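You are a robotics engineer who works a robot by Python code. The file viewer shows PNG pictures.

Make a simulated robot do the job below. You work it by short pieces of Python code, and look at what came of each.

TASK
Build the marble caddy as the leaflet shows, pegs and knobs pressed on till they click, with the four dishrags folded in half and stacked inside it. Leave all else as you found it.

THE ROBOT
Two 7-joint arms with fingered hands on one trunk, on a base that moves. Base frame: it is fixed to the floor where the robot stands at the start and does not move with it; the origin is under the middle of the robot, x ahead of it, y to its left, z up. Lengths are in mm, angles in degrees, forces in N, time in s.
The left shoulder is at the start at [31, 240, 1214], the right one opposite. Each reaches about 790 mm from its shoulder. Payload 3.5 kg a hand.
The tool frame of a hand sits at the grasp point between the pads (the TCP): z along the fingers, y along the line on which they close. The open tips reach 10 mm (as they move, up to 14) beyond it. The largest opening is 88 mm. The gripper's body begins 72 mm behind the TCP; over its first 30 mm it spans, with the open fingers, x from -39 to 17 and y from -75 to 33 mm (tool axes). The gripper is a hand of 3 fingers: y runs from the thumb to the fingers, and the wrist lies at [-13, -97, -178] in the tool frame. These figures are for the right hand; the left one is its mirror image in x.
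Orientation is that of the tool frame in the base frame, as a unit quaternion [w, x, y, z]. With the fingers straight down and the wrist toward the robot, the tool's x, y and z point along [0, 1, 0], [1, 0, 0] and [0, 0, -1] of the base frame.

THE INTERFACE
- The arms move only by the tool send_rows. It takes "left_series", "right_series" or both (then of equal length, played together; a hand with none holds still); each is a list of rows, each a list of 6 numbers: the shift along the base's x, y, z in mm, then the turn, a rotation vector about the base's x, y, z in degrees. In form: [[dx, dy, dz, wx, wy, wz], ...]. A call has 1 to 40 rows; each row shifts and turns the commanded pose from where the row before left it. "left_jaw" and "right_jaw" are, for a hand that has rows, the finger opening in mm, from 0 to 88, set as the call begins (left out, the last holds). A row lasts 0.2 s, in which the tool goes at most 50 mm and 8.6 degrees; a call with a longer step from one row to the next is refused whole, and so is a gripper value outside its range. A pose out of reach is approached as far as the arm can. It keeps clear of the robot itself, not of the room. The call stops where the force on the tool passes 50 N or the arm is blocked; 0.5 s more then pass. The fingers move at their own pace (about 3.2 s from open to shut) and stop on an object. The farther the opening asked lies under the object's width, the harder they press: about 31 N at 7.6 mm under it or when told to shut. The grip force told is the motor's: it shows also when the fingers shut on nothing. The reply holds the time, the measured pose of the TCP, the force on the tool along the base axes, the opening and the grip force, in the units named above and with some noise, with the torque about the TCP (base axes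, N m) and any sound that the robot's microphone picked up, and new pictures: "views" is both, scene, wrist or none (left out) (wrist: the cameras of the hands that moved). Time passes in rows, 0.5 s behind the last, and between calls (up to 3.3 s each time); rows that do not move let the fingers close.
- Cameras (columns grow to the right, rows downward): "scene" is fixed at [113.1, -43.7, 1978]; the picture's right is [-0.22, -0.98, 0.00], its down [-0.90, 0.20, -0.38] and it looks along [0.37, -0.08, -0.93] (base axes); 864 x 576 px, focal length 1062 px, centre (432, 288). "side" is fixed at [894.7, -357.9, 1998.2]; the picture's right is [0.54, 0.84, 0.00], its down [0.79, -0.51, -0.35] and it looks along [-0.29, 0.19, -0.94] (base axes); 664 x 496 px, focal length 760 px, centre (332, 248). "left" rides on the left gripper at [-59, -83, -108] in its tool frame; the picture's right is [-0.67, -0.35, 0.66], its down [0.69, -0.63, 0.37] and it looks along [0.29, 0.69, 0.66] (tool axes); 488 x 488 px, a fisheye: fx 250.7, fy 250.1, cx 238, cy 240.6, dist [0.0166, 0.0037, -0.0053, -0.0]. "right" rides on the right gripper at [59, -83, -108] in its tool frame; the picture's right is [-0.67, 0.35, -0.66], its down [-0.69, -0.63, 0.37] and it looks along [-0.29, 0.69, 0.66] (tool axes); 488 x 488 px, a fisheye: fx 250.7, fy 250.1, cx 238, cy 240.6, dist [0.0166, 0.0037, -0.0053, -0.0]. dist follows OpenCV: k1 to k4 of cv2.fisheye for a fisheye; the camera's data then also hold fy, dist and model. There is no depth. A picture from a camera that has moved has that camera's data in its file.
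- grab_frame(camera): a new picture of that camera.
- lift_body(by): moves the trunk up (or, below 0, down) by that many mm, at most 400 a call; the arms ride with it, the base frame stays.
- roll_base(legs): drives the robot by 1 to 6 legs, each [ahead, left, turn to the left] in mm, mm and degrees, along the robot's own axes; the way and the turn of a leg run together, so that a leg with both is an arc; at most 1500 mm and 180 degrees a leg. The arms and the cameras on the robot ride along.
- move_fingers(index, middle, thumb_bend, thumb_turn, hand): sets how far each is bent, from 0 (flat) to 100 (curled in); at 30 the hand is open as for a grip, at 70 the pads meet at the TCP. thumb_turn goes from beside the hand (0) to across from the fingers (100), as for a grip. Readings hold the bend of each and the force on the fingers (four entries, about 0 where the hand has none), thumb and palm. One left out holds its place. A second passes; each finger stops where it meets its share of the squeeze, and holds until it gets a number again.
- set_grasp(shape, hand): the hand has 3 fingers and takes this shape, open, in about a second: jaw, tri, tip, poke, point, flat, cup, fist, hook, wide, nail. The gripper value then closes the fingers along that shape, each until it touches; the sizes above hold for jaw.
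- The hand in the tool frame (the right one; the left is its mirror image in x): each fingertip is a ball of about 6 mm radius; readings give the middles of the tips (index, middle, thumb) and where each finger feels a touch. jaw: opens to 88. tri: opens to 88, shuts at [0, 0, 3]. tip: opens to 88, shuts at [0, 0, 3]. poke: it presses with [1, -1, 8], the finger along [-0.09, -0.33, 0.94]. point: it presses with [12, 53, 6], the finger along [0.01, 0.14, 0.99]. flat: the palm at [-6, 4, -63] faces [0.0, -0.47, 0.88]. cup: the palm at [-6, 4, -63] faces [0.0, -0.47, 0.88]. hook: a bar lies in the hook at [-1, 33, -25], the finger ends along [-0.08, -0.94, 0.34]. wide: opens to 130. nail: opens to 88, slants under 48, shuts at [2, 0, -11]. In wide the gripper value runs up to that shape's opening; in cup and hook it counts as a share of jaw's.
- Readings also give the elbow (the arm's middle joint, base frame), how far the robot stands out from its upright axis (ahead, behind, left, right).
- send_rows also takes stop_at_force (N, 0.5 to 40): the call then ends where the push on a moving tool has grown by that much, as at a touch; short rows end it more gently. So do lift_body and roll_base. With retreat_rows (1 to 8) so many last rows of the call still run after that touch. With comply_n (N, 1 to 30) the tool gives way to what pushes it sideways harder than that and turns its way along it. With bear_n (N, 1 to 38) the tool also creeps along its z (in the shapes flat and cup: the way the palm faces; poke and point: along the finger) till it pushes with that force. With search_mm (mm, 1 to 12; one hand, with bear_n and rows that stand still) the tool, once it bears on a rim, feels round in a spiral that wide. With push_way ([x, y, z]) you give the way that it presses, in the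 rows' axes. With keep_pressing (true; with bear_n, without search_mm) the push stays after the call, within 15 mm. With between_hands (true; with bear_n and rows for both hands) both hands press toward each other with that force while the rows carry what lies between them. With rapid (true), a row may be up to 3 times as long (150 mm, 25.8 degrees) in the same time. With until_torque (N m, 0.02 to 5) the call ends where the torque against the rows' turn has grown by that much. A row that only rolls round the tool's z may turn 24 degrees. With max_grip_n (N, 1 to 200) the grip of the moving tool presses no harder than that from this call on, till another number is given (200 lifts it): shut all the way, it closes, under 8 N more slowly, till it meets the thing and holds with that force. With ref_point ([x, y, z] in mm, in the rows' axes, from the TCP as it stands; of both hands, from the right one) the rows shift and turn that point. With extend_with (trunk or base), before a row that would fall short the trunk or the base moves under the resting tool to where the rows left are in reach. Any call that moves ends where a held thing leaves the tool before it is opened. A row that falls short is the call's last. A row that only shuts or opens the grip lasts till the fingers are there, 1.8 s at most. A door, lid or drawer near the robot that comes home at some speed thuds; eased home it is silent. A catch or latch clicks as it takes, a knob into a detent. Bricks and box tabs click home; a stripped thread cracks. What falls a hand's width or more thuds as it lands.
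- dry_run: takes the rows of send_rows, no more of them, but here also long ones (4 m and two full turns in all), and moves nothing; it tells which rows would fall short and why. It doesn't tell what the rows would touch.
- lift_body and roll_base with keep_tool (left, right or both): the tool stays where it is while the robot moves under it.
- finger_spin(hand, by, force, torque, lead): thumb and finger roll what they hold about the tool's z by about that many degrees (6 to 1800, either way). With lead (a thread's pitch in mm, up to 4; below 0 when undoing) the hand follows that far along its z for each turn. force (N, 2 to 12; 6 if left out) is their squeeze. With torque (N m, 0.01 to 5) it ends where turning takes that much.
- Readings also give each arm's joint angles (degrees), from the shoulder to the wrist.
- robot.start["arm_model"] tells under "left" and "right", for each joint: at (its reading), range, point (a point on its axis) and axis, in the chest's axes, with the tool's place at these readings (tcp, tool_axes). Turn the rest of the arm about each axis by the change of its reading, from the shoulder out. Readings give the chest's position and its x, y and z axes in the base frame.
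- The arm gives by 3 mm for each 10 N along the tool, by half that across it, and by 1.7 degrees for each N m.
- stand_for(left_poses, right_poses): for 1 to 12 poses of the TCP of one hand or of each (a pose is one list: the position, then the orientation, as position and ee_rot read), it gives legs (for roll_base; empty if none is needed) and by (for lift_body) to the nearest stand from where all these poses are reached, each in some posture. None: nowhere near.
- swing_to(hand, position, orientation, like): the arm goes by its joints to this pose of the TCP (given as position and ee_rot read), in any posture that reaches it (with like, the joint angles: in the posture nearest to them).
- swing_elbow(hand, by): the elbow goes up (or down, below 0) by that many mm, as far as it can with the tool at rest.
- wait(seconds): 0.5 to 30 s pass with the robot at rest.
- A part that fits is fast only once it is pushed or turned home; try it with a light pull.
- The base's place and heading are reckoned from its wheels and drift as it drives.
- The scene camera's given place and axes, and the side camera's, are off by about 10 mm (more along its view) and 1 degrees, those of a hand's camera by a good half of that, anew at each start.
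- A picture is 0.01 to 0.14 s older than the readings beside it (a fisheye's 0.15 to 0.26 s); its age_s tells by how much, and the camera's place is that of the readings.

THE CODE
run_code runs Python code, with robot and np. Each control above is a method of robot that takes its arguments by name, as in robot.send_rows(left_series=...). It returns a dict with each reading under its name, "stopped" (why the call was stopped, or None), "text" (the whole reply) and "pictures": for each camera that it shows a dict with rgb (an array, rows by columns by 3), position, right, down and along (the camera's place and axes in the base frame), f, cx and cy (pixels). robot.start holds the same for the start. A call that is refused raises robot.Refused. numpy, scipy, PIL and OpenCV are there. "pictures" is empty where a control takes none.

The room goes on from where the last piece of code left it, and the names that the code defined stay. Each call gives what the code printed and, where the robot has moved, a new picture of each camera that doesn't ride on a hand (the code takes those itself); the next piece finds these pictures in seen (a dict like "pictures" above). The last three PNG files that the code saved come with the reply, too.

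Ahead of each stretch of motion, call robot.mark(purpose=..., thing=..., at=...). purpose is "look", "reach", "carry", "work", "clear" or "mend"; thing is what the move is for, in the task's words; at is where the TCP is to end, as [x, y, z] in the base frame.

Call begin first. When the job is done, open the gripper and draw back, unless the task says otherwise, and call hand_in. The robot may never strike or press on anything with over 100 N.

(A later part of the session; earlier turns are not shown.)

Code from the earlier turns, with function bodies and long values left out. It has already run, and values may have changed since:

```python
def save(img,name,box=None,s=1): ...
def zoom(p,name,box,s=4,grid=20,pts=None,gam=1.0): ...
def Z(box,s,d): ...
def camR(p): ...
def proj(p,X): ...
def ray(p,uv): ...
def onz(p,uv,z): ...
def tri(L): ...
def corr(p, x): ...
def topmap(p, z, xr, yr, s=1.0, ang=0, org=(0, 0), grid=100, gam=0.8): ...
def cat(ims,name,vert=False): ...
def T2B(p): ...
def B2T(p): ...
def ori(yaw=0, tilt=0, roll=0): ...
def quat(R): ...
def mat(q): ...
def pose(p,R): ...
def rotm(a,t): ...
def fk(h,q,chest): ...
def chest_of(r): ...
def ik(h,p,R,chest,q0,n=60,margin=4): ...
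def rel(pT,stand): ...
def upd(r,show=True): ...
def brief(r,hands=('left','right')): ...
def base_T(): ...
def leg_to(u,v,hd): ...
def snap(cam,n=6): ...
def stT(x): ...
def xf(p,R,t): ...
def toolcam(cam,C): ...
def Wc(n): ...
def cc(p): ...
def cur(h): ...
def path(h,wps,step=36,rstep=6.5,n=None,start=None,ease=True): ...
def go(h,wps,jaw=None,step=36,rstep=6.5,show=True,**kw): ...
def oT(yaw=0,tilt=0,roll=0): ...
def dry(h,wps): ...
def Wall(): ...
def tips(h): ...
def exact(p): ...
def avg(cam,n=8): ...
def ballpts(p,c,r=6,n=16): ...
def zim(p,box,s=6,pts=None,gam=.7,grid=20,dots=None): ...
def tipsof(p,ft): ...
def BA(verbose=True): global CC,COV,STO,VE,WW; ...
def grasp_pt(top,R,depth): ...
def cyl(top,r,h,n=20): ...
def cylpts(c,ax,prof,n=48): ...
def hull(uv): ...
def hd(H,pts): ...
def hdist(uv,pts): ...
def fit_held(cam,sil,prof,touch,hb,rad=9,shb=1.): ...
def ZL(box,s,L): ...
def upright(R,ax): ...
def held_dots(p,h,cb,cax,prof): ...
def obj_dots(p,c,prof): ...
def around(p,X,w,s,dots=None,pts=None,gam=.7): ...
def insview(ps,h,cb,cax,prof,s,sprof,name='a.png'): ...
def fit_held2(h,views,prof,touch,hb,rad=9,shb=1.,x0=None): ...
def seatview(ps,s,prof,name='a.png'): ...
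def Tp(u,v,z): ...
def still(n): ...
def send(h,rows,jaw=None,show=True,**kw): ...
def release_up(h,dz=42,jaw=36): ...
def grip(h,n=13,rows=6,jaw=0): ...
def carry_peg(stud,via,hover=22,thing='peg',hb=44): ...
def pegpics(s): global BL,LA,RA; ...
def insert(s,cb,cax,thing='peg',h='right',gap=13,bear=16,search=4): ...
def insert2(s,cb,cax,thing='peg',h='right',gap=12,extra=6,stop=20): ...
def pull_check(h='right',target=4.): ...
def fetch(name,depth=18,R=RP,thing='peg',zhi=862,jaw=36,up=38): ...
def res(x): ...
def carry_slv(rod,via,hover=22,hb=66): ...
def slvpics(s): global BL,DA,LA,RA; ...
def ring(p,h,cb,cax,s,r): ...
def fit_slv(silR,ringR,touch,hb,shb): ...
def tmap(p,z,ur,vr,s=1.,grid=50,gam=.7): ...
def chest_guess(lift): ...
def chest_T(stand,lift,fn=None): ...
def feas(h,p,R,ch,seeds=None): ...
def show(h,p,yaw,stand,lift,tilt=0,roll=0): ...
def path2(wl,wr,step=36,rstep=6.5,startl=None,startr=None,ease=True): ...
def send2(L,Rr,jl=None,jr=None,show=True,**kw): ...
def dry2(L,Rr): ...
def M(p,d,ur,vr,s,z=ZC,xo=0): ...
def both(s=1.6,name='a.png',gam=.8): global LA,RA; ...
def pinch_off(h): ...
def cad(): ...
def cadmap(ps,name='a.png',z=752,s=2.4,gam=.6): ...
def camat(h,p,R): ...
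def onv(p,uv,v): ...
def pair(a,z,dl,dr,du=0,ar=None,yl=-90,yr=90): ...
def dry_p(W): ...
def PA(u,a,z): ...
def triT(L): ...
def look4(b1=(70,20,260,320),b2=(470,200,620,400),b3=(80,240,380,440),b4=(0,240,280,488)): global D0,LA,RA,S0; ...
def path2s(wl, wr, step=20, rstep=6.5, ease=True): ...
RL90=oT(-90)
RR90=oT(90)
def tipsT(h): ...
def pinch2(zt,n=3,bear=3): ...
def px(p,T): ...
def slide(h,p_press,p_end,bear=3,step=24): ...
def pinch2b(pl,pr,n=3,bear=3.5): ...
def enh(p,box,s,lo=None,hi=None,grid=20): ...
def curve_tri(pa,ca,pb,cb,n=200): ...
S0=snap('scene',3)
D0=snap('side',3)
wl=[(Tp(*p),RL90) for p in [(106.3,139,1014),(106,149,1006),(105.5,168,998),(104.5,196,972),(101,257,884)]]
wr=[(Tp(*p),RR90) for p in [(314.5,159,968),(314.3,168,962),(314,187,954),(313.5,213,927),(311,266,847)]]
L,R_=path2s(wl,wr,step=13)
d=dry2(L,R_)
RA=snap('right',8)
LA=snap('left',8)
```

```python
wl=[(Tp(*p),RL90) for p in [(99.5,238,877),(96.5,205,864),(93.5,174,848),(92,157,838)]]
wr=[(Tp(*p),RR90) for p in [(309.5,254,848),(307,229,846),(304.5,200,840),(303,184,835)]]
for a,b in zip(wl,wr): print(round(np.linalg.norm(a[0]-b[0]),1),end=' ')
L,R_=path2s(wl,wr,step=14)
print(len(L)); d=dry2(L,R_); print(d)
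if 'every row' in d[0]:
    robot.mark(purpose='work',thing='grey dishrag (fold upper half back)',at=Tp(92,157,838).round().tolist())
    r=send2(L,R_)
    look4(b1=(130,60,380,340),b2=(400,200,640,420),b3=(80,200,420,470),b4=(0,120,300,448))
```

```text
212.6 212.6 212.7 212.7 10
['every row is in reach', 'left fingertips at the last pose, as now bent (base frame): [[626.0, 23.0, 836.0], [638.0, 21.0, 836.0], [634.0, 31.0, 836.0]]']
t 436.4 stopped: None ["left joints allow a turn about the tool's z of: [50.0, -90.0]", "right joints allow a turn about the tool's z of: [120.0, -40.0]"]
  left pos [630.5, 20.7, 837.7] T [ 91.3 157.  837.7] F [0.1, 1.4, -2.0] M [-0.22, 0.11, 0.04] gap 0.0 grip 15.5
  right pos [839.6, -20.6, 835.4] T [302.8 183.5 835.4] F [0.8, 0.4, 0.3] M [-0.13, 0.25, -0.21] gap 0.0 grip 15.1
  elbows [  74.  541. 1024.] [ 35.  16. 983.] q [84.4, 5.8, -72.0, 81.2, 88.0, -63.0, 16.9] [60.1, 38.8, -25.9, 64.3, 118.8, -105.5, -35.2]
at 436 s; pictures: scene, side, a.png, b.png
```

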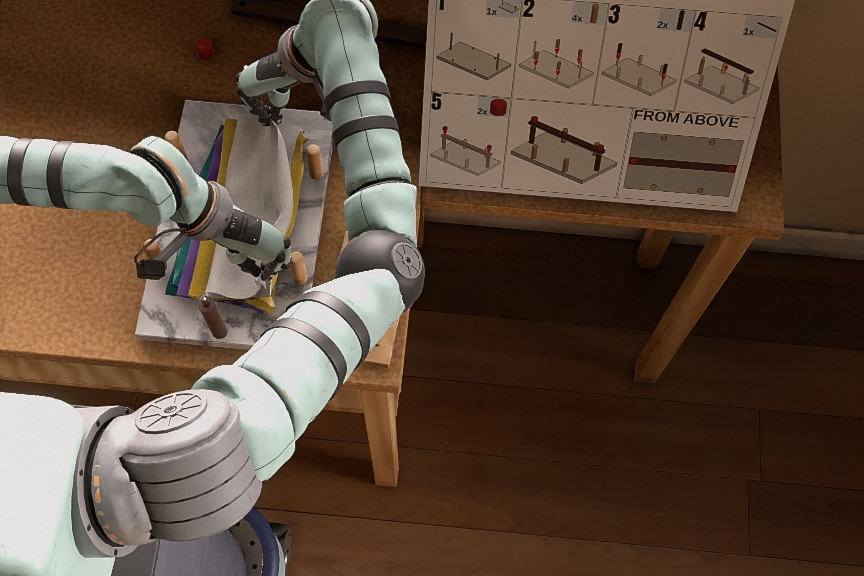

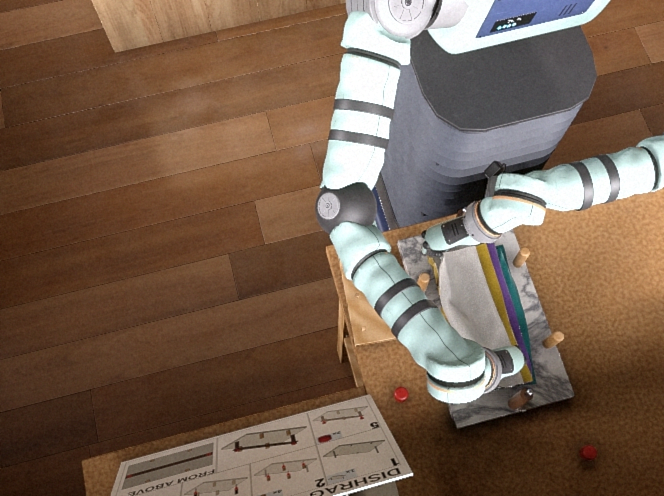

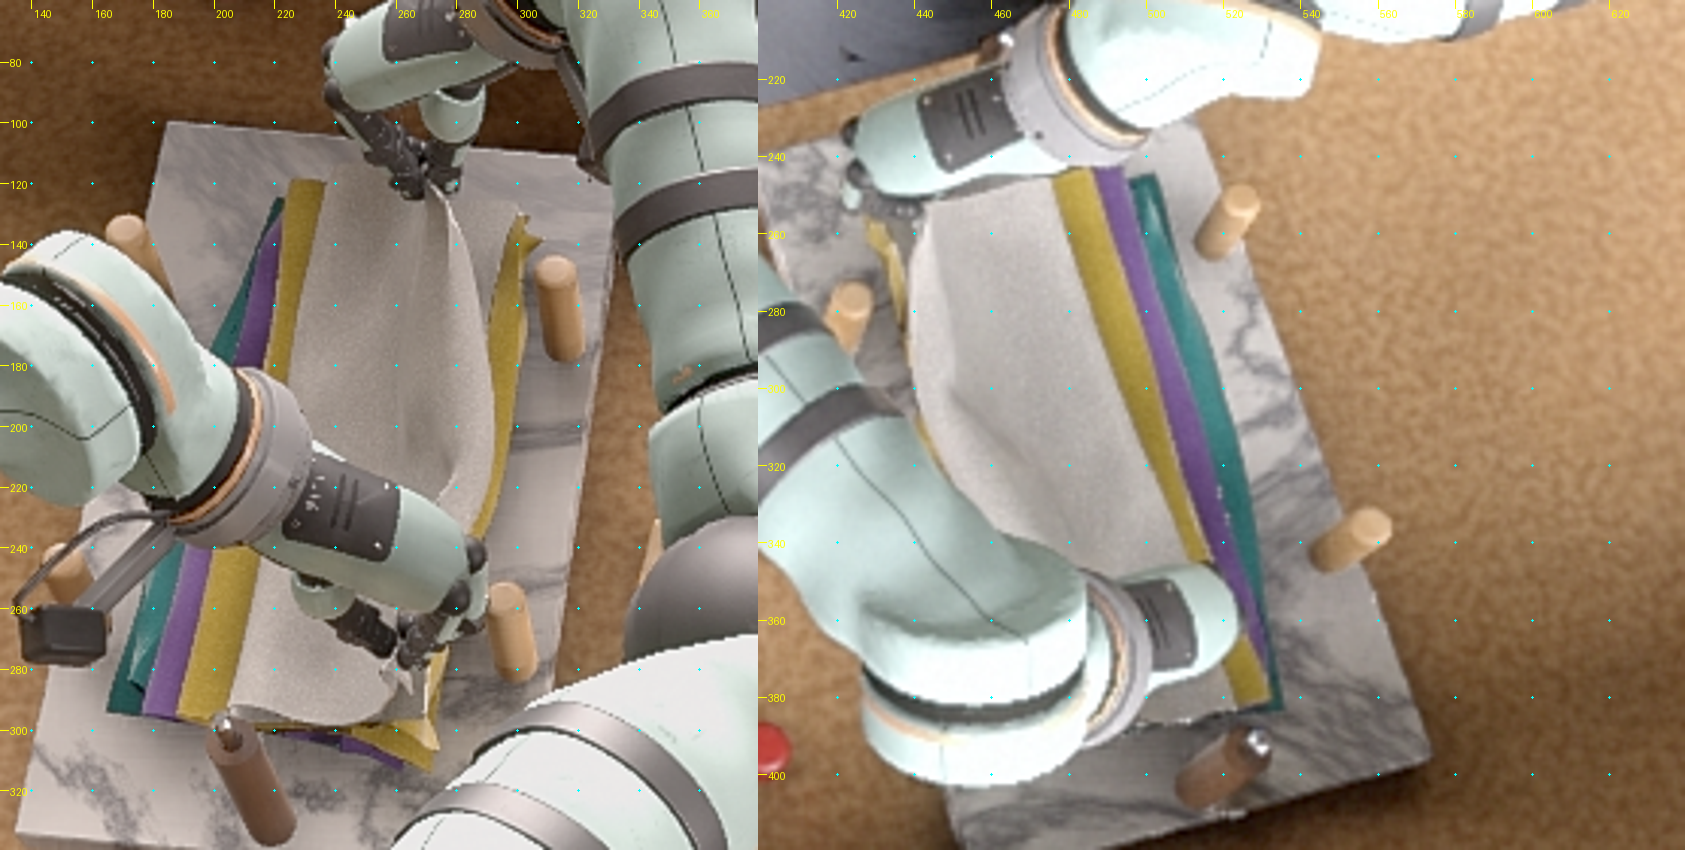

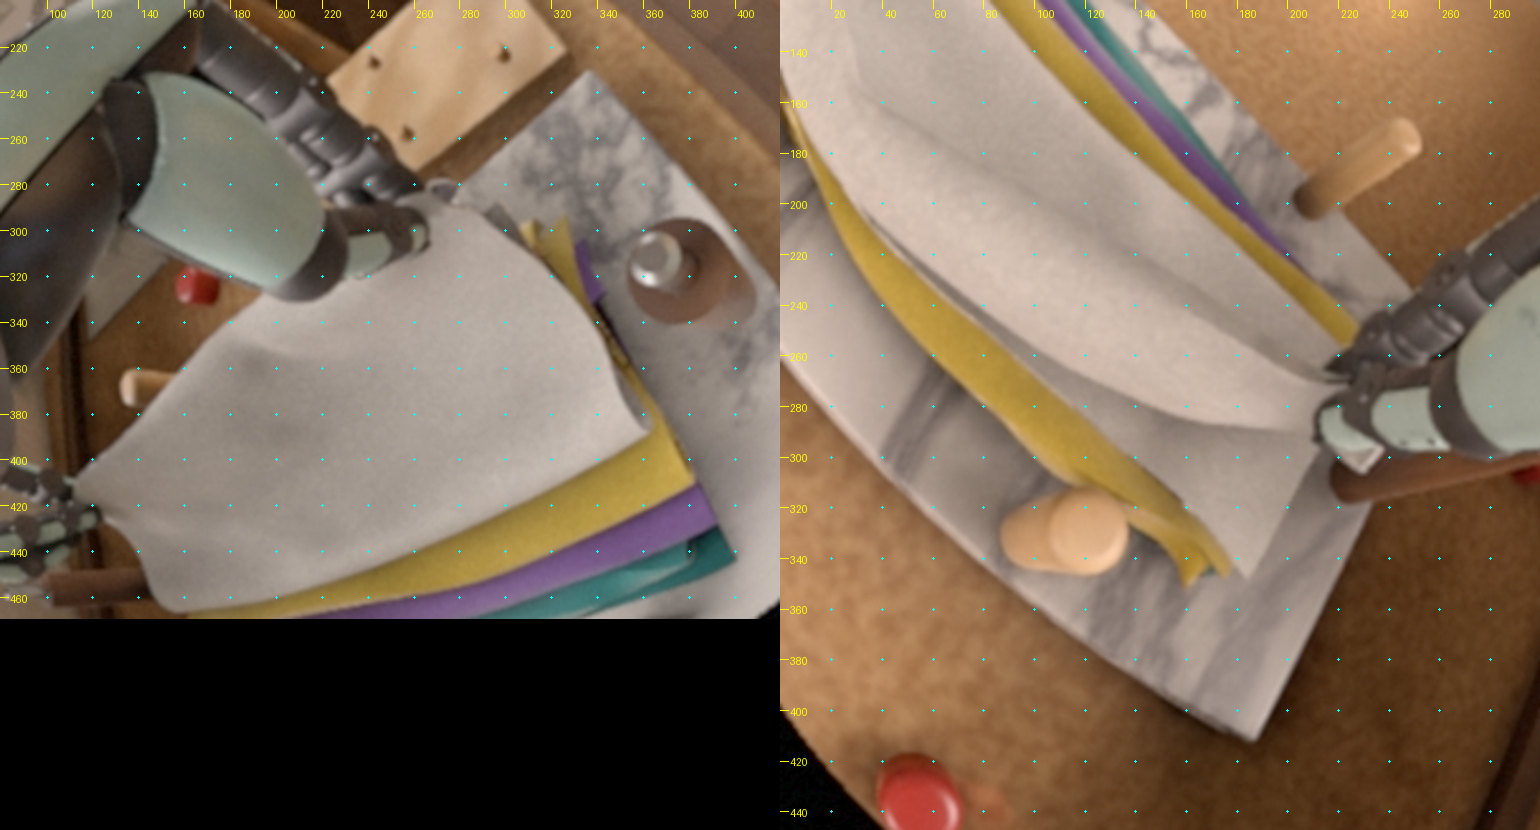

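```python
RA=snap('right',8); S0=snap('scene',6); D0=snap('side',6); LA=snap('left',6)
cat([enh(RA,(0,120,260,370),3.4,100,215),enh(S0,(220,100,320,250),5.6,90,200)],'a.png')
hemR=[(2,150),(12,175),(30,199),(50,218),(75,238),(100,257),(125,273),(150,284),(175,288),(200,290),(208,290)]
hemS=[(276,126),(279,135),(283,147),(287,160),(290,178),(291.5,195),(291,210),(288,225),(284,235)]
o=curve_tri(S0,hemS,RA,hemR); print()
print('far lower corner',triT([(S0,(299.5,126.5)),(RA,(184,347))]))
print('near lower corner',triT([(S0,(270,297)),(LA,(296,288))]))
print('near fold',triT([(S0,(205,294)),(LA,(363,388)),(D0,(475,243))]))
print('far fold',triT([(S0,(237,116)),(D0,(523,383))]))
```

```text
(276, 126) [299.4 177.6 813.7] 0.03 [201. 290.]
(279, 135) [291.2 173.6 806.3] 0.53 [183. 289.]
(283, 147) [278.5 167.5 798.5] 0.12 [157. 285.]
(287, 160) [260.3 159.8 798.3] 0.32 [127. 274.]
(290, 178) [232.2 151.7 803.9] 0.19 [ 85. 246.]
(291.5, 195) [205.9 145.4 809.3] 0.19 [ 46. 214.]
(291, 210) [174.7 139.4 831. ] 0.01 [  4. 155.]
(288, 225) [168.8 146.3 801. ] 1.71 [ 12. 175.]
(284, 235) [160.8 151.3 787.7] 0.54 [ 12. 175.]

far lower corner (array([327.9, 156.3, 769.5]), [[-0.2, -0.2], [-0.5, 0.1]])
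near lower corner (array([ 78.9, 156.2, 788.1]), [[0.4, -1.5], [2.4, -1.1]])
near fold (array([ 78.8, 239.3, 779.6]), [[-1.4, -1.5], [2.2, -3.6], [-0.2, 0.6]])
far fold (array([329.4, 236.8, 780. ]), [[0.6, 0.2], [0.5, -0.1]])
at 436 s; pictures: a.png
```

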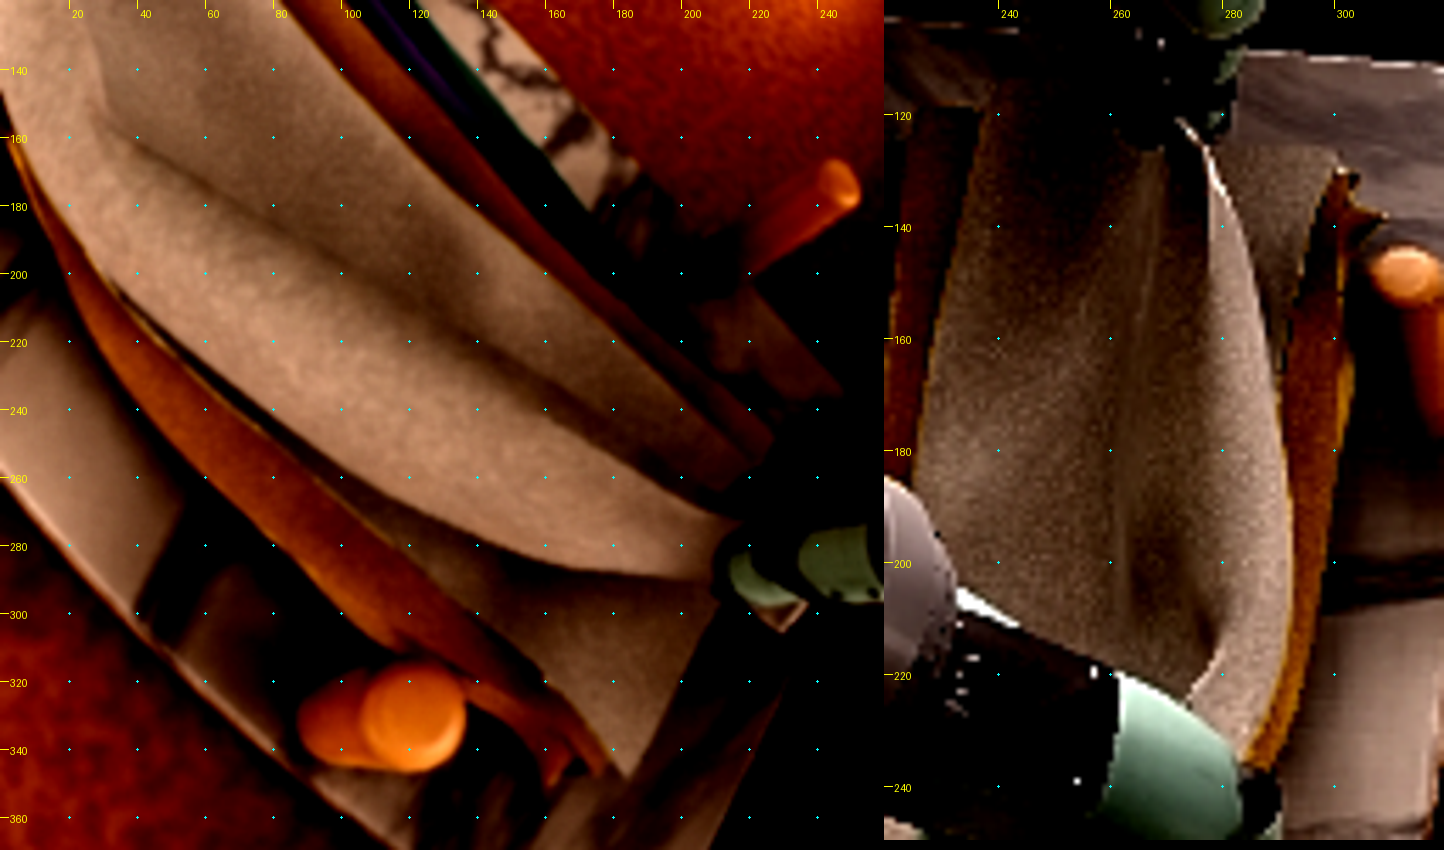

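```python
wl=[(Tp(*p),RL90) for p in [(91.5,163,821),(91.5,173,805),(91.5,177,798)]]
wr=[(Tp(*p),RR90) for p in [(303.3,187,820),(303.5,196,805),(303.5,200,798)]]
L,R_=path2s(wl,wr,step=9)
print(len(L)); d=dry2(L,R_); print(d)
if 'every row' in d[0]:
    robot.mark(purpose='work',thing='grey dishrag (lay upper hem on lower hem)',at=Tp(91.5,177,798).round().tolist())
    r=send2(L,R_)
    look4(b1=(150,80,350,330),b2=(400,200,600,420),b3=(80,220,440,488),b4=(0,120,300,448))
```

```text
7
['every row is in reach', 'left fingertips at the last pose, as now bent (base frame): [[633.0, 42.0, 796.0], [645.0, 40.0, 796.0], [641.0, 50.0, 796.0]]']
t 438.3 stopped: None ["left joints allow a turn about the tool's z of: [60.0, -90.0]", "right joints allow a turn about the tool's z of: [110.0, -30.0]"]
  left pos [636.8, 39.4, 797.8] T [ 91.4 176.7 797.8] F [1.0, 0.5, -2.0] M [-0.11, 0.03, -0.03] gap 0.0 grip 15.7
  right pos [845.1, -5.6, 797.9] T [303.3 199.4 797.9] F [0.2, -0.6, -0.7] M [0.03, 0.15, -0.04] gap 0.0 grip 14.9
  elbows [  68.  559. 1000.] [ 34.  31. 967.] q [79.2, 7.8, -74.5, 82.7, 83.3, -59.8, 14.6] [58.6, 34.8, -26.3, 60.7, 114.0, -101.2, -39.5]
at 438 s; pictures: scene, side, a.png, b.png
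```

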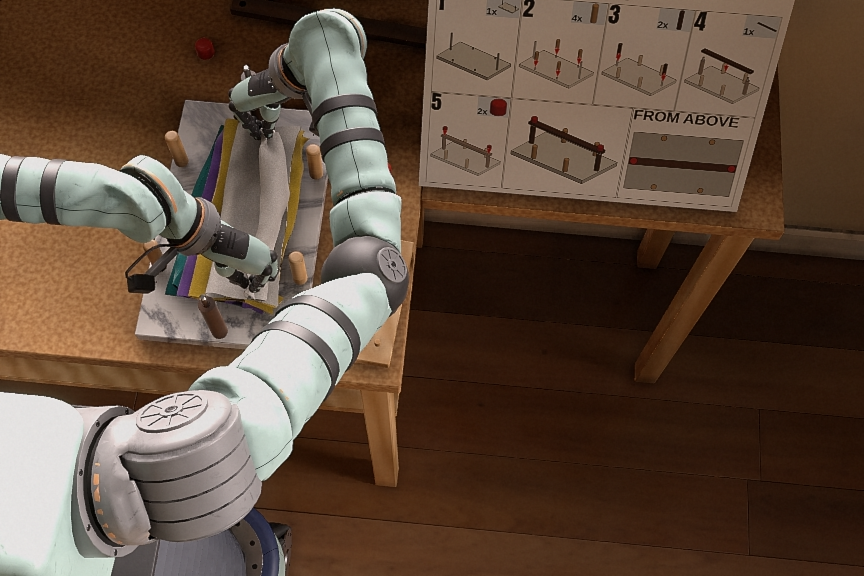

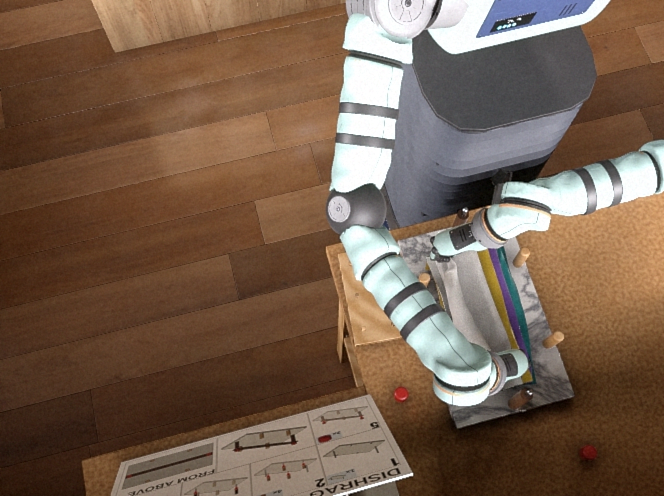

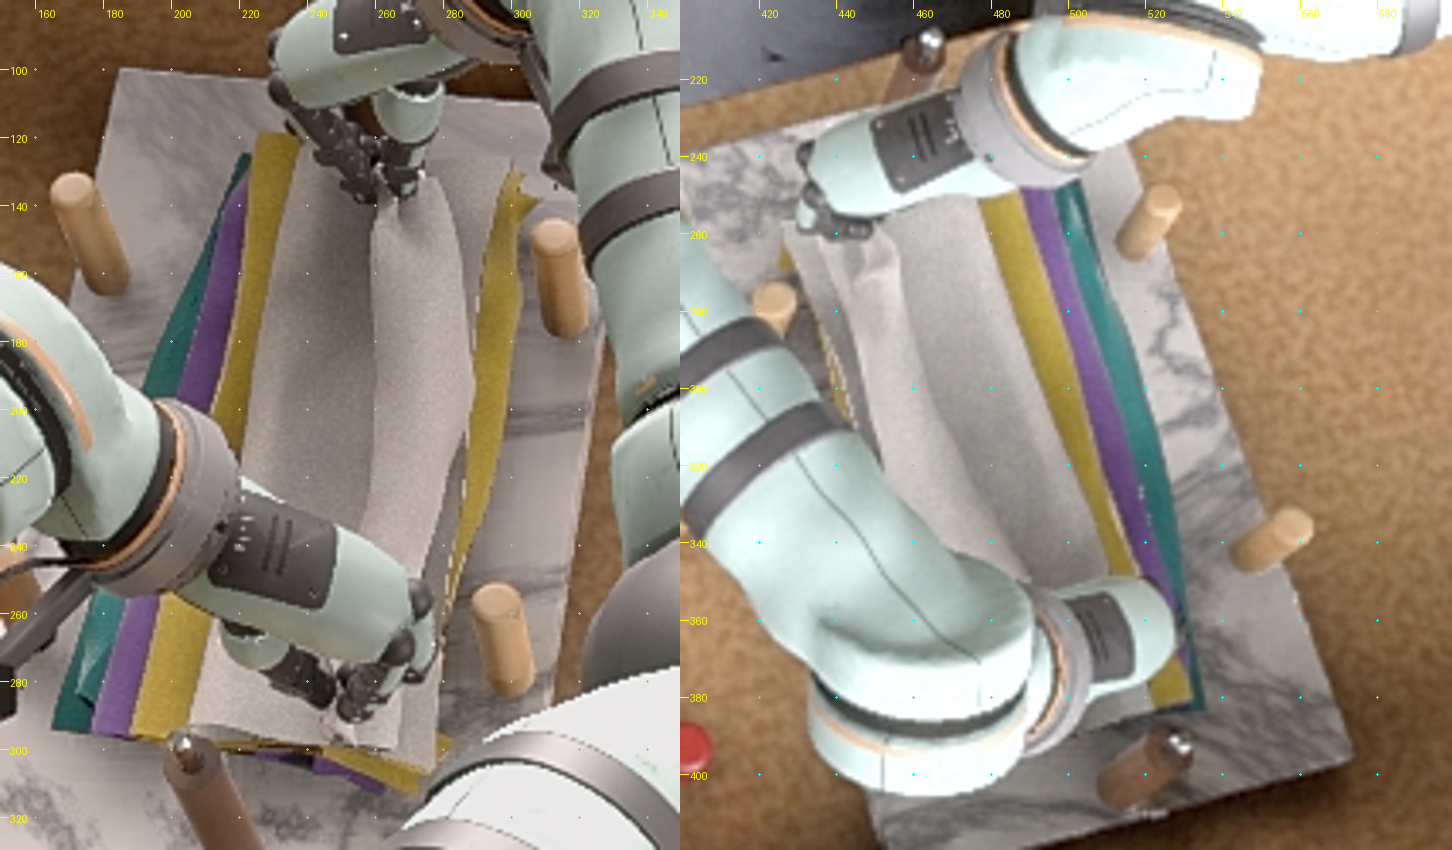

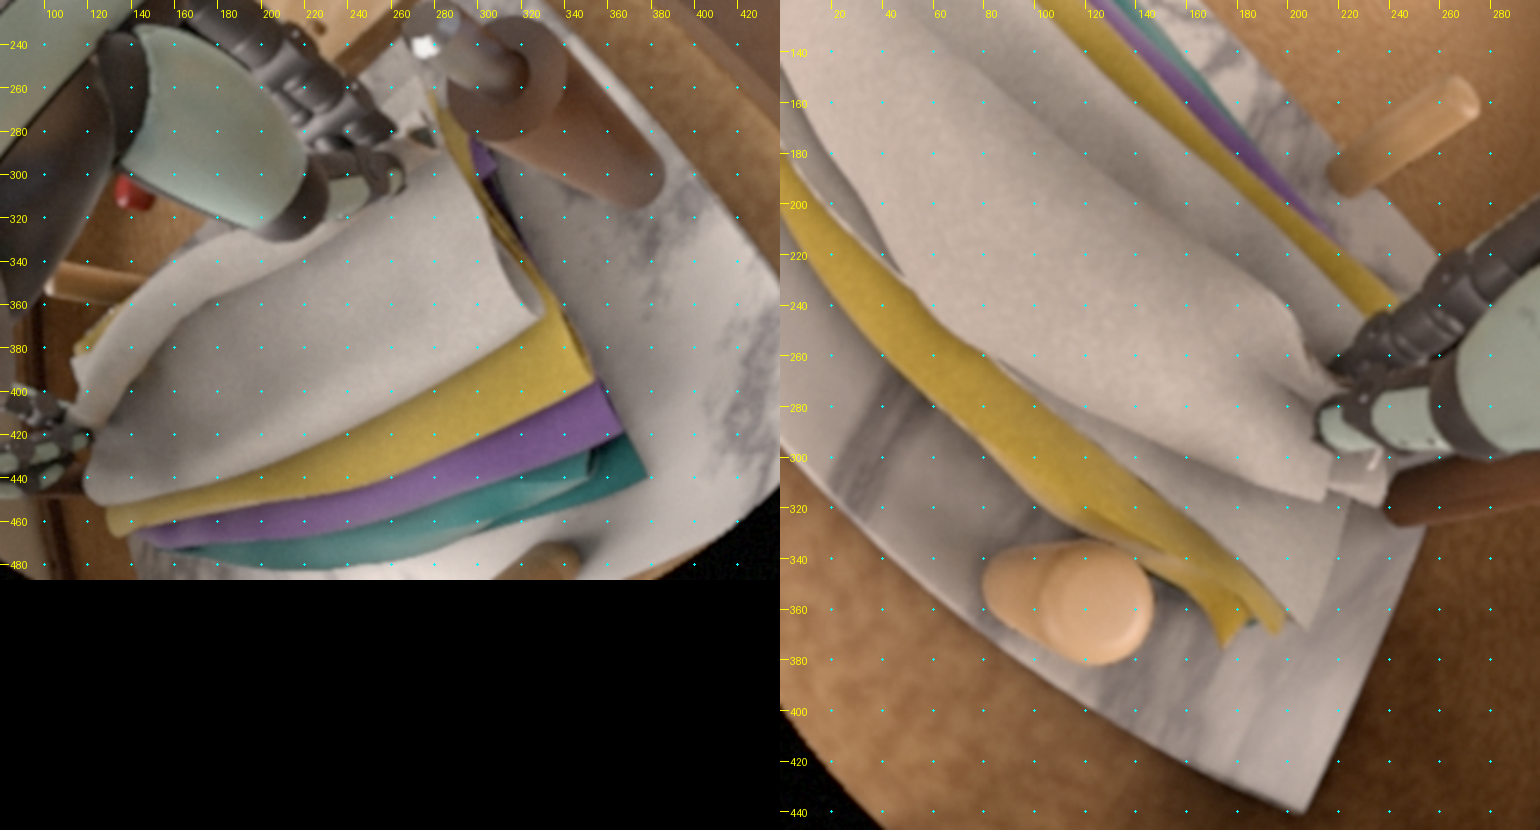

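```python
print('far flap corner',triT([(S0,(280,133)),(RA,(214,317))]))
wl=[(Tp(*p),RL90) for p in [(92,181,830),(95,205,866),(98.5,240,884),(100,266,877)]]
wr=[(Tp(*p),RR90) for p in [(303.5,203,824),(306,222,846),(308.5,249,852),(310.5,271,843)]]
for a,b in zip(wl,wr): print(round(np.linalg.norm(a[0]-b[0]),1),end=' ')
L,R_=path2s(wl,wr,step=16)
print(len(L)); d=dry2(L,R_); print(d)
if 'every row' in d[0]:
    robot.mark(purpose='mend',thing='grey dishrag (roll the fold out to the middle)',at=Tp(100,266,877).round().tolist())
    r=send2(L,R_)
    look4(b1=(110,60,380,360),b2=(400,200,640,420),b3=(80,200,420,460),b4=(0,160,300,488))
```

```text
far flap corner (array([306.8, 176.8, 788.5]), [[-0.2, -1.7], [-3.9, -1.2]])
212.7 212.6 212.6 213.3 11
['every row is in reach', 'left fingertips at the last pose, as now bent (base frame): [[669.0, 124.0, 875.0], [681.0, 122.0, 875.0], [677.0, 133.0, 875.0]]']
t 441.1 stopped: None ["left joints allow a turn about the tool's z of: [110.0, -100.0]", "right joints allow a turn about the tool's z of: [120.0, -30.0]"]
  left pos [673.7, 121.7, 877.3] T [100.6 266.5 877.3] F [0.0, 0.6, -2.0] M [-0.32, 0.1, 0.09] gap 0.0 grip 15.1
  right pos [875.1, 60.7, 843.0] T [311.  271.8 843. ] F [-0.3, -0.2, 0.5] M [-0.01, 0.07, -0.1] gap 0.0 grip 15.4
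  elbows [  87.  651. 1041.] [ 58.  64. 986.] q [81.8, 26.9, -68.3, 104.5, 92.6, -67.6, 20.6] [65.6, 30.4, -29.9, 62.5, 112.8, -100.5, -29.7]
at 441 s; pictures: scene, side, a.png, b.png
```

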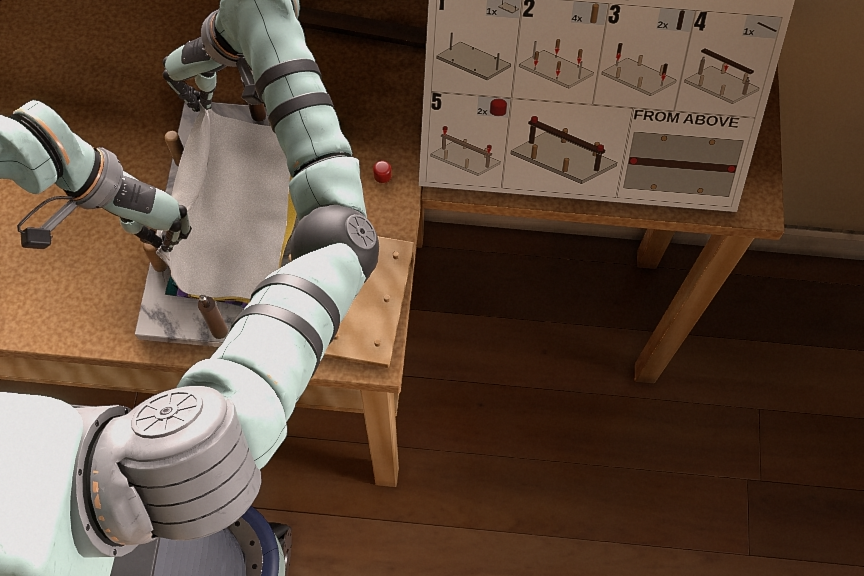

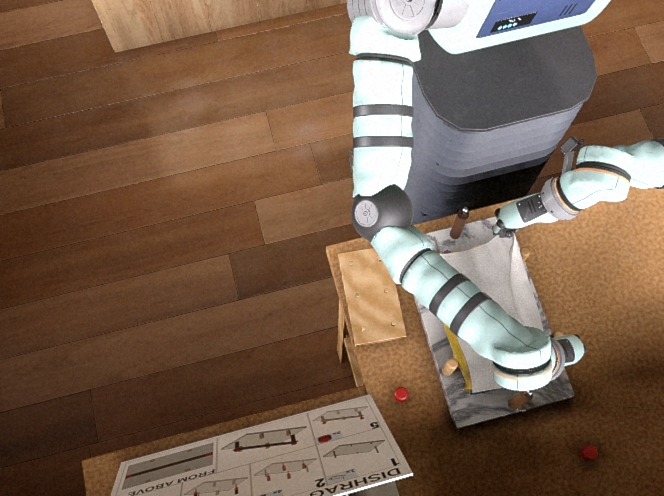

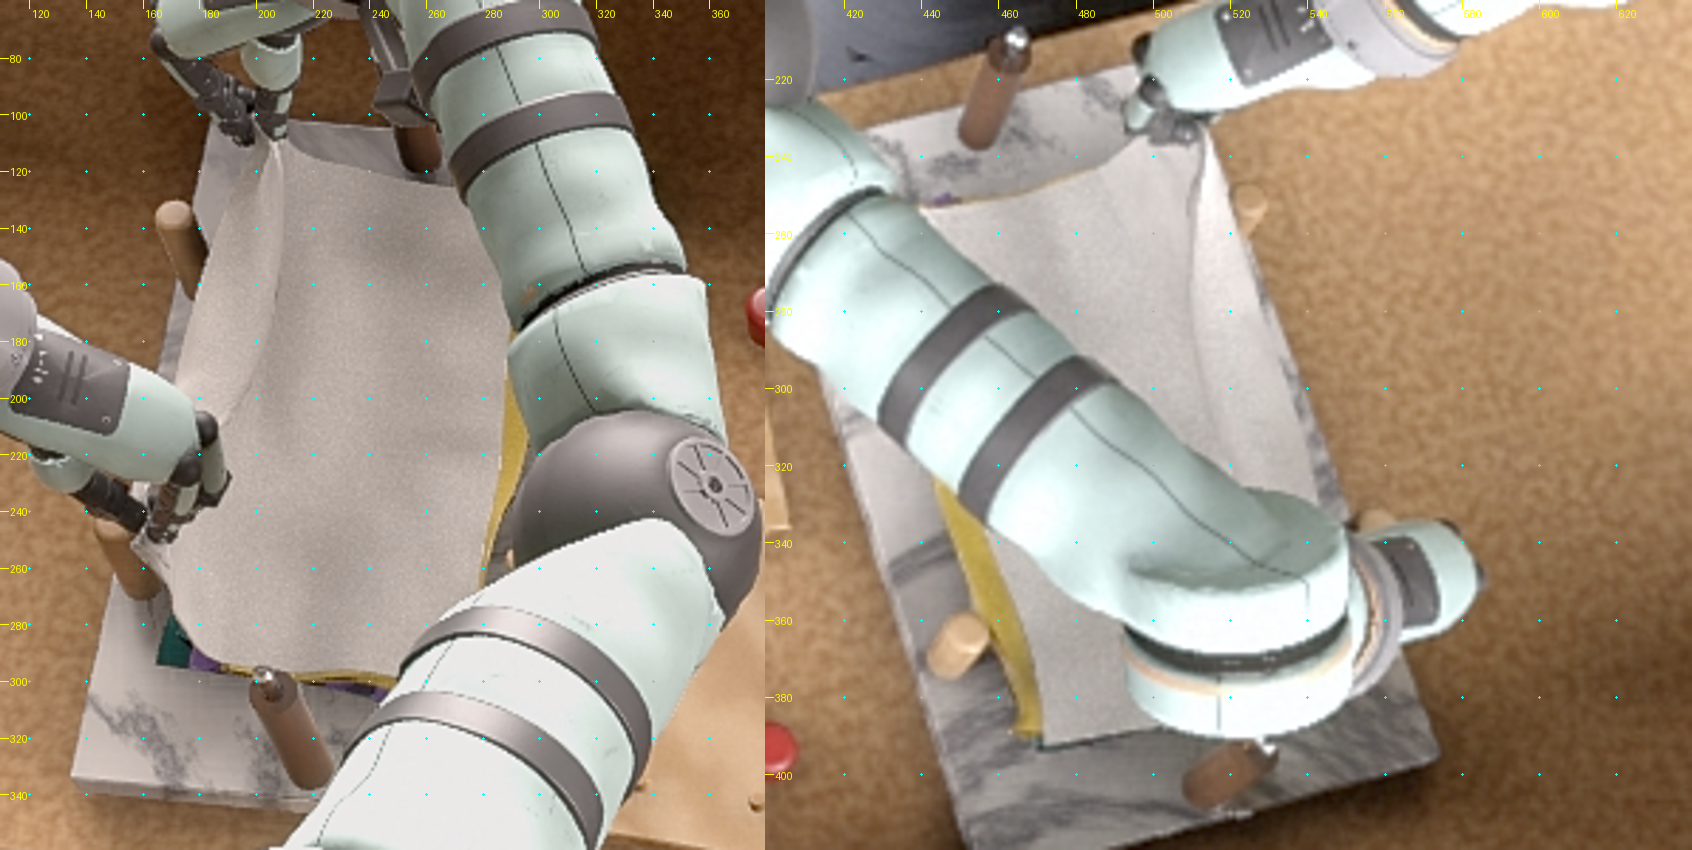

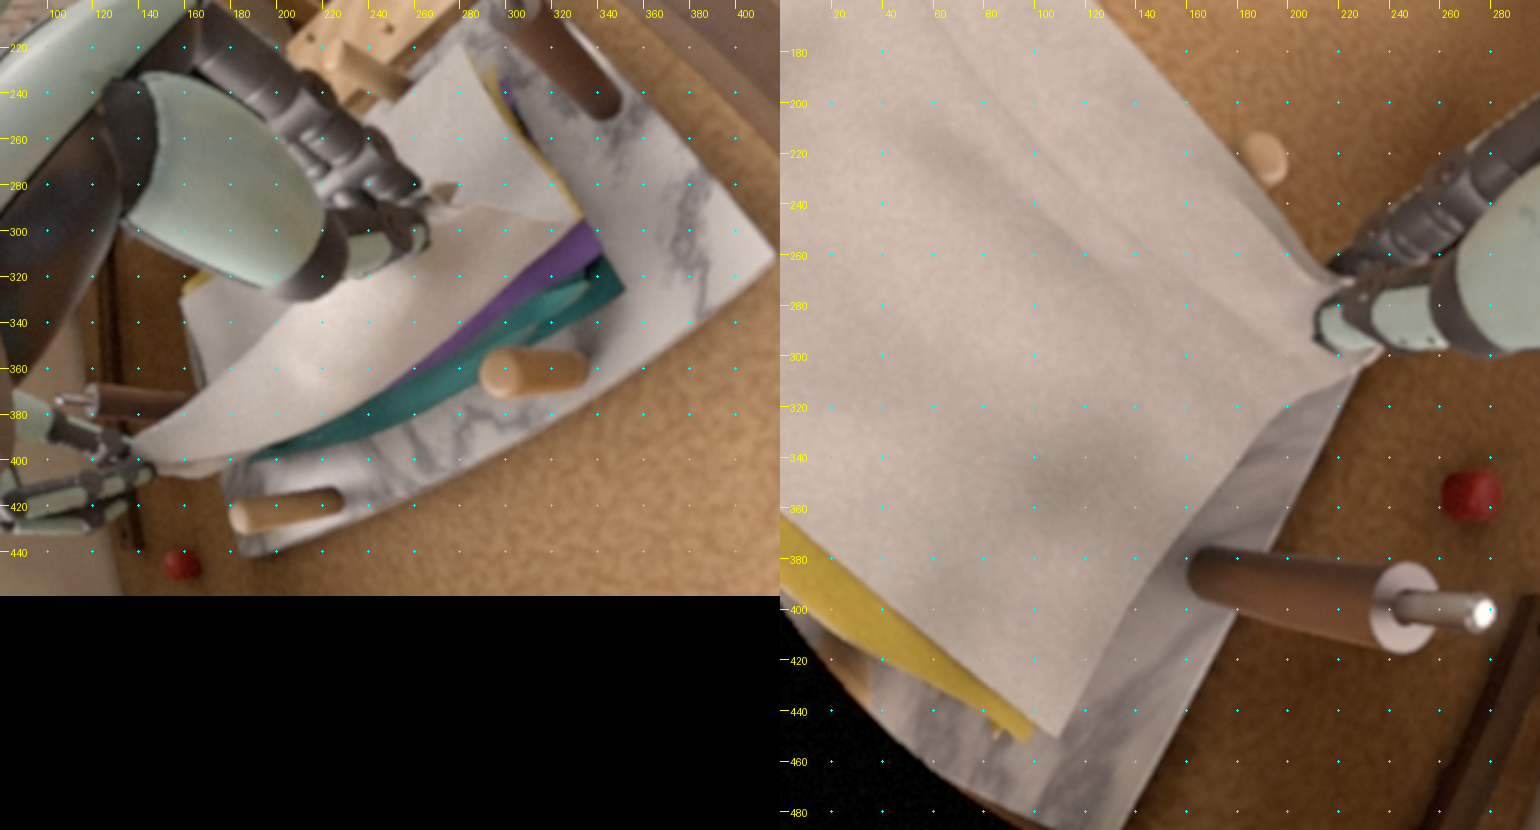

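```python
wl=[(Tp(*p),RL90) for p in [(98,238,860),(95,208,838),(93,187,816)]]
wr=[(Tp(*p),RR90) for p in [(309,250,835),(306.5,228,825),(304.5,211,813)]]
for a,b in zip(wl,wr): print(round(np.linalg.norm(a[0]-b[0]),1),end=' ')
L,R_=path2s(wl,wr,step=14)
print(len(L)); d=dry2(L,R_); print(d)
if 'every row' in d[0]:
    robot.mark(purpose='work',thing='grey dishrag (fold upper half back)',at=Tp(93,187,816).round().tolist())
    r=send2(L,R_)
    look4(b1=(150,80,350,330),b2=(400,200,600,420),b3=(80,220,440,488),b4=(0,120,300,448))
```

```text
212.8 212.8 212.9 9
['every row is in reach', 'left fingertips at the last pose, as now bent (base frame): [[637.0, 51.0, 814.0], [649.0, 49.0, 814.0], [645.0, 60.0, 814.0]]']
t 443.3 stopped: None ["left joints allow a turn about the tool's z of: [70.0, -100.0]", "right joints allow a turn about the tool's z of: [110.0, -40.0]"]
  left pos [641.3, 47.9, 815.8] T [ 93.  186.2 815.8] F [-1.4, 0.6, -1.7] M [-0.31, -0.19, 0.02] gap 0.0 grip 15.3
  right pos [849.8, 4.7, 812.8] T [304.6 210.7 812.8] F [0.1, -0.3, -0.3] M [-0.14, 0.15, -0.05] gap 0.0 grip 15.0
  elbows [  73.  570. 1005.] [ 38.  32. 972.] q [79.8, 10.2, -72.6, 86.3, 84.9, -62.5, 16.0] [59.9, 35.0, -27.0, 62.5, 114.7, -101.5, -37.1]
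at 443 s; pictures: scene, side, a.png, b.png
```

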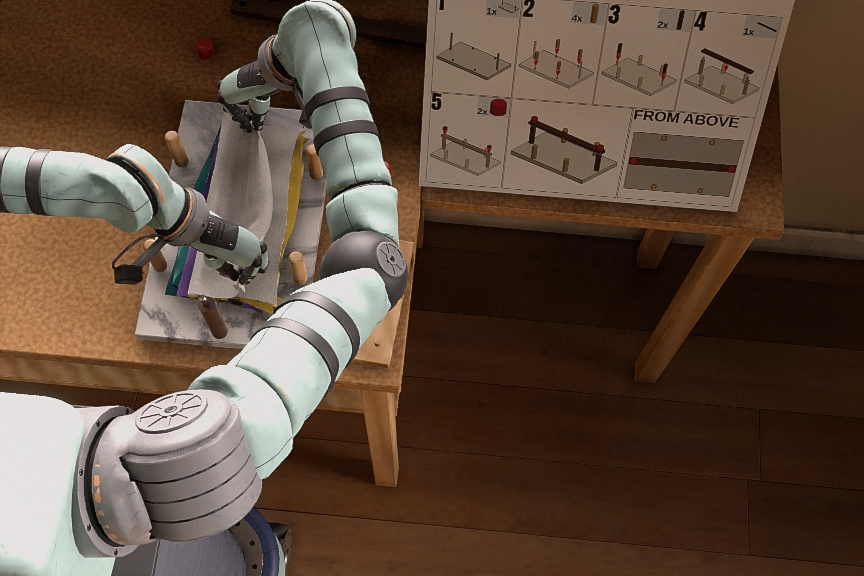

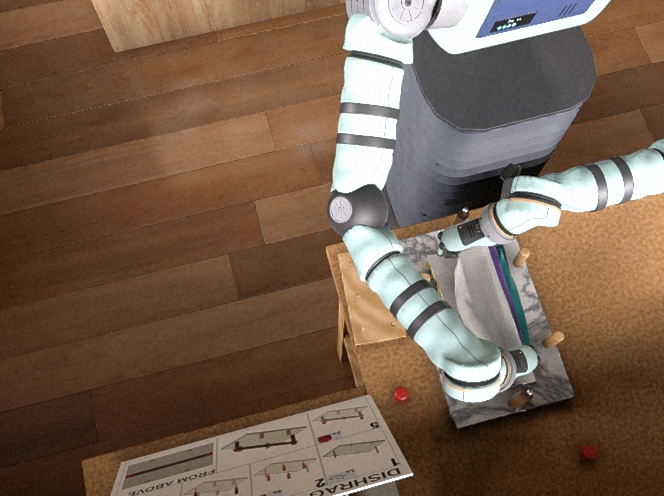

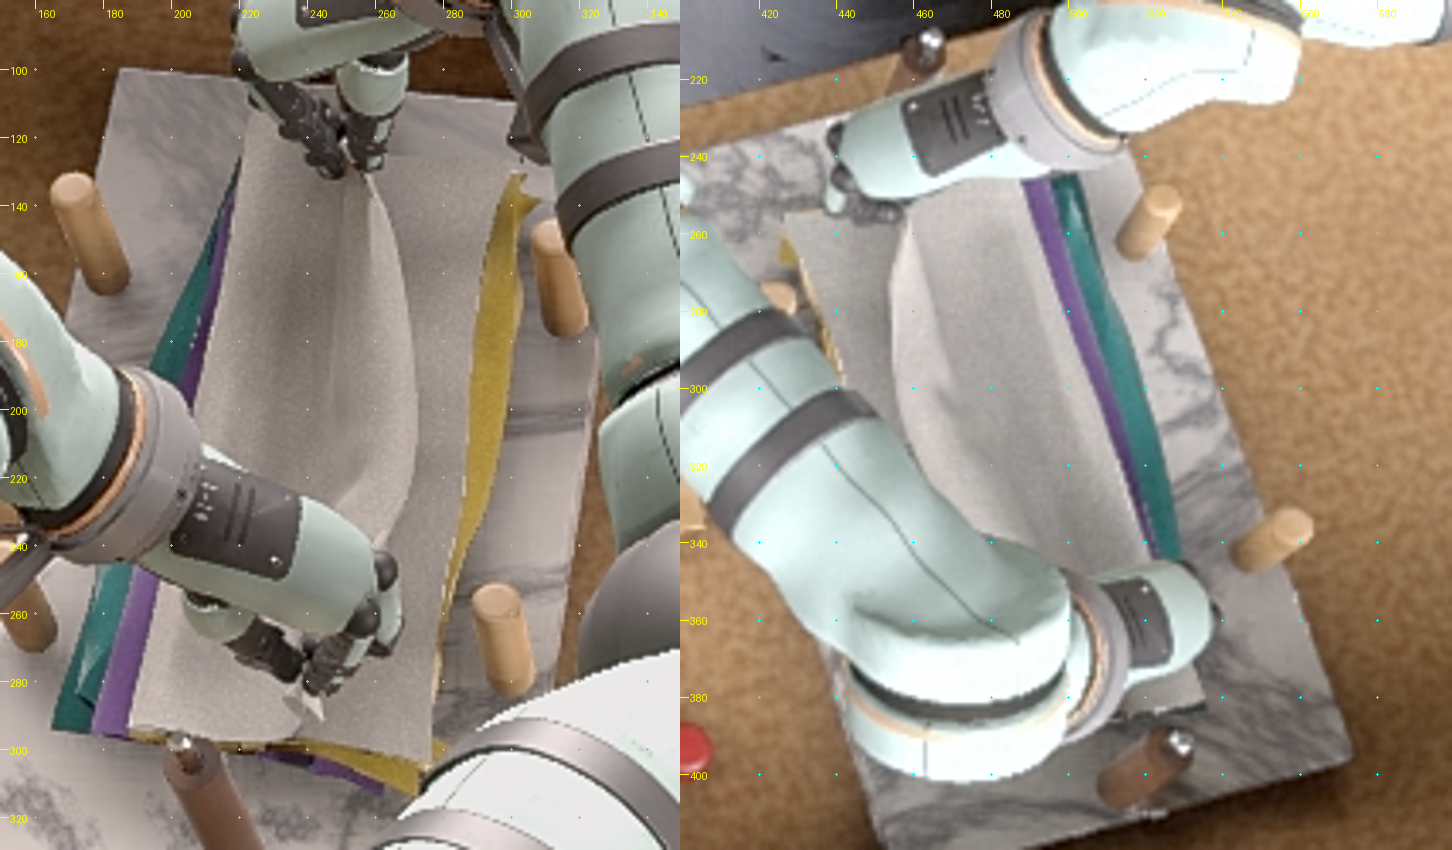

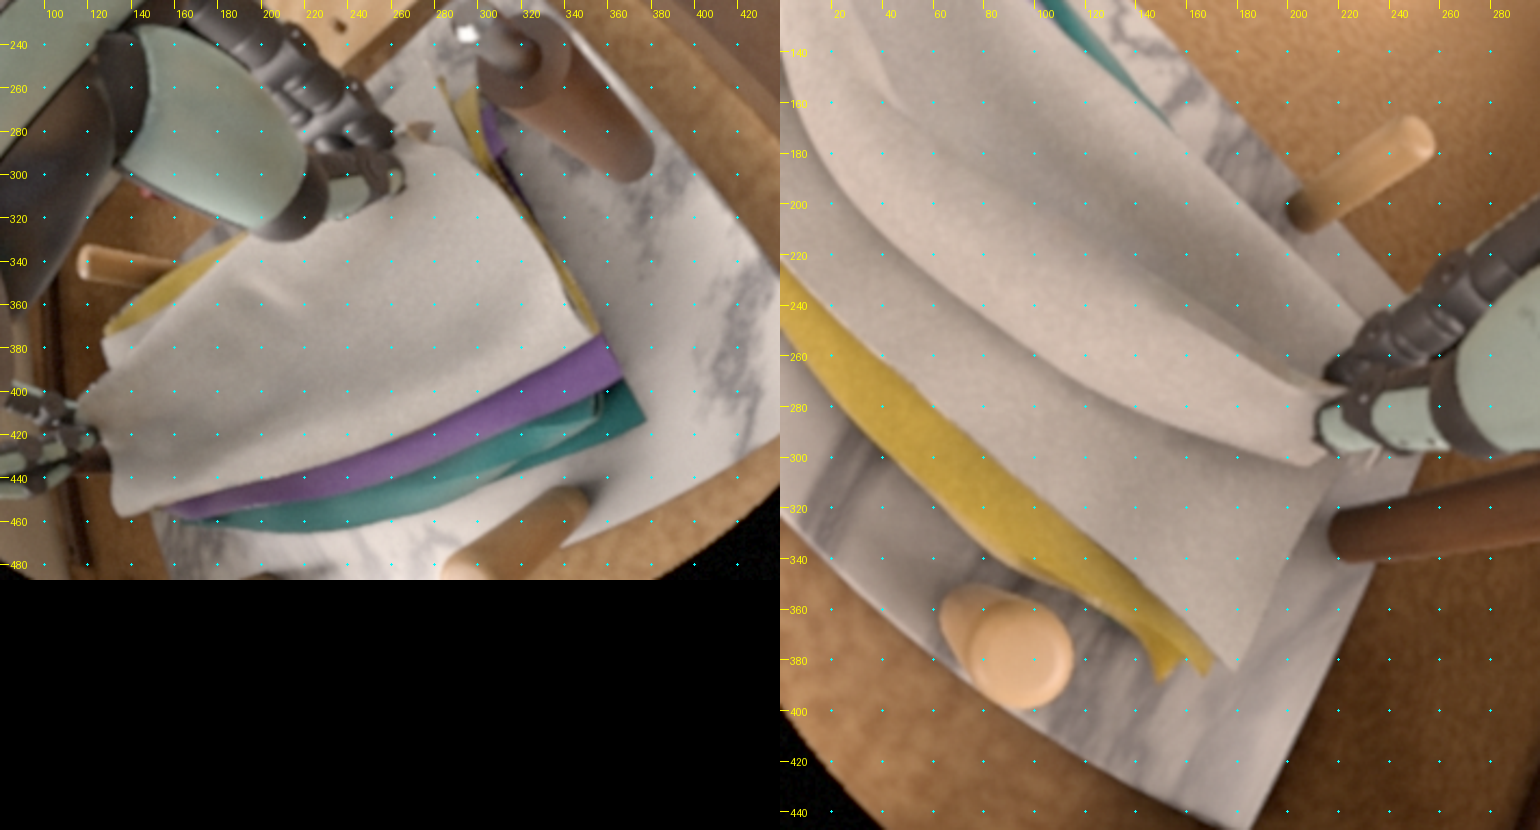

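```python
RA=snap('right',8); S0=snap('scene',6); D0=snap('side',6); LA=snap('left',6)
cat([enh(RA,(0,120,260,400),3.1,100,215),enh(S0,(180,100,310,320),4,90,200)],'a.png')
hemR=[(0,145),(8,170),(20,191),(40,211),(60,227),(80,241),(100,255),(125,272),(150,285),(175,294),(200,302),(208,303)]
hemS=[(259,134),(263,145),(267,158),(270,175),(272,195),(271.5,210),(269,225),(264,236)]
o=curve_tri(S0,hemS,RA,hemR); print()
print('near lower corner',triT([(S0,(276,304)),(D0,(426.5,255))]))
print('near fold',triT([(S0,(188,295)),(LA,(353,375))]))
print('far fold',triT([(S0,(224,112)),(D0,(535,381))]))
print('far lower corner',triT([(S0,(299.5,126.5)),(RA,(179,384))]))
print('near upper corner',triT([(S0,(245,292)),(LA,(279,277))]))
for uv in [(215,160),(208,195),(196,255)]: print(B2T(onz(cc(S0),uv,790)).round(1))
```

```text
(259, 134) [308.5 206.2 774.1] 0.4 [196. 301.]
(263, 145) [291.6 198.1 775.8] 0.7 [173. 293.]
(267, 158) [273.  190.2 776.3] 0.05 [144. 282.]
(270, 175) [246.3 181.9 780.9] 0.07 [105. 258.]
(272, 195) [216.9 174.7 783.3] 0.14 [ 60. 227.]
(271.5, 210) [198.  173.3 778.8] 0.08 [ 37. 208.]
(269, 225) [181.4 175.2 769.2] 0.01 [ 23. 194.]
(264, 236) [177.5 184.7 743.3] 0.28 [ 31. 202.]

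near lower corner (array([ 74.7, 152. , 772.4]), [[-1.1, -0.2], [-0.8, 0.2]])
near fold (array([ 79.6, 260. , 769.1]), [[0.5, -1.3], [2.7, -0.9]])
far fold (array([331.8, 254.6, 783.7]), [[-0.2, -0.0], [-0.1, 0.0]])
far lower corner (array([342.4, 159.5, 744.1]), [[0.9, 0.2], [0.9, -1.3]])
near upper corner (array([ 79.4, 186.1, 794.1]), [[0.1, -0.8], [1.4, -0.7]])
[256.5 252.7 790. ]
[206.2 253.3 790. ]
[123.1 254.2 790. ]
at 443 s; pictures: a.png
```

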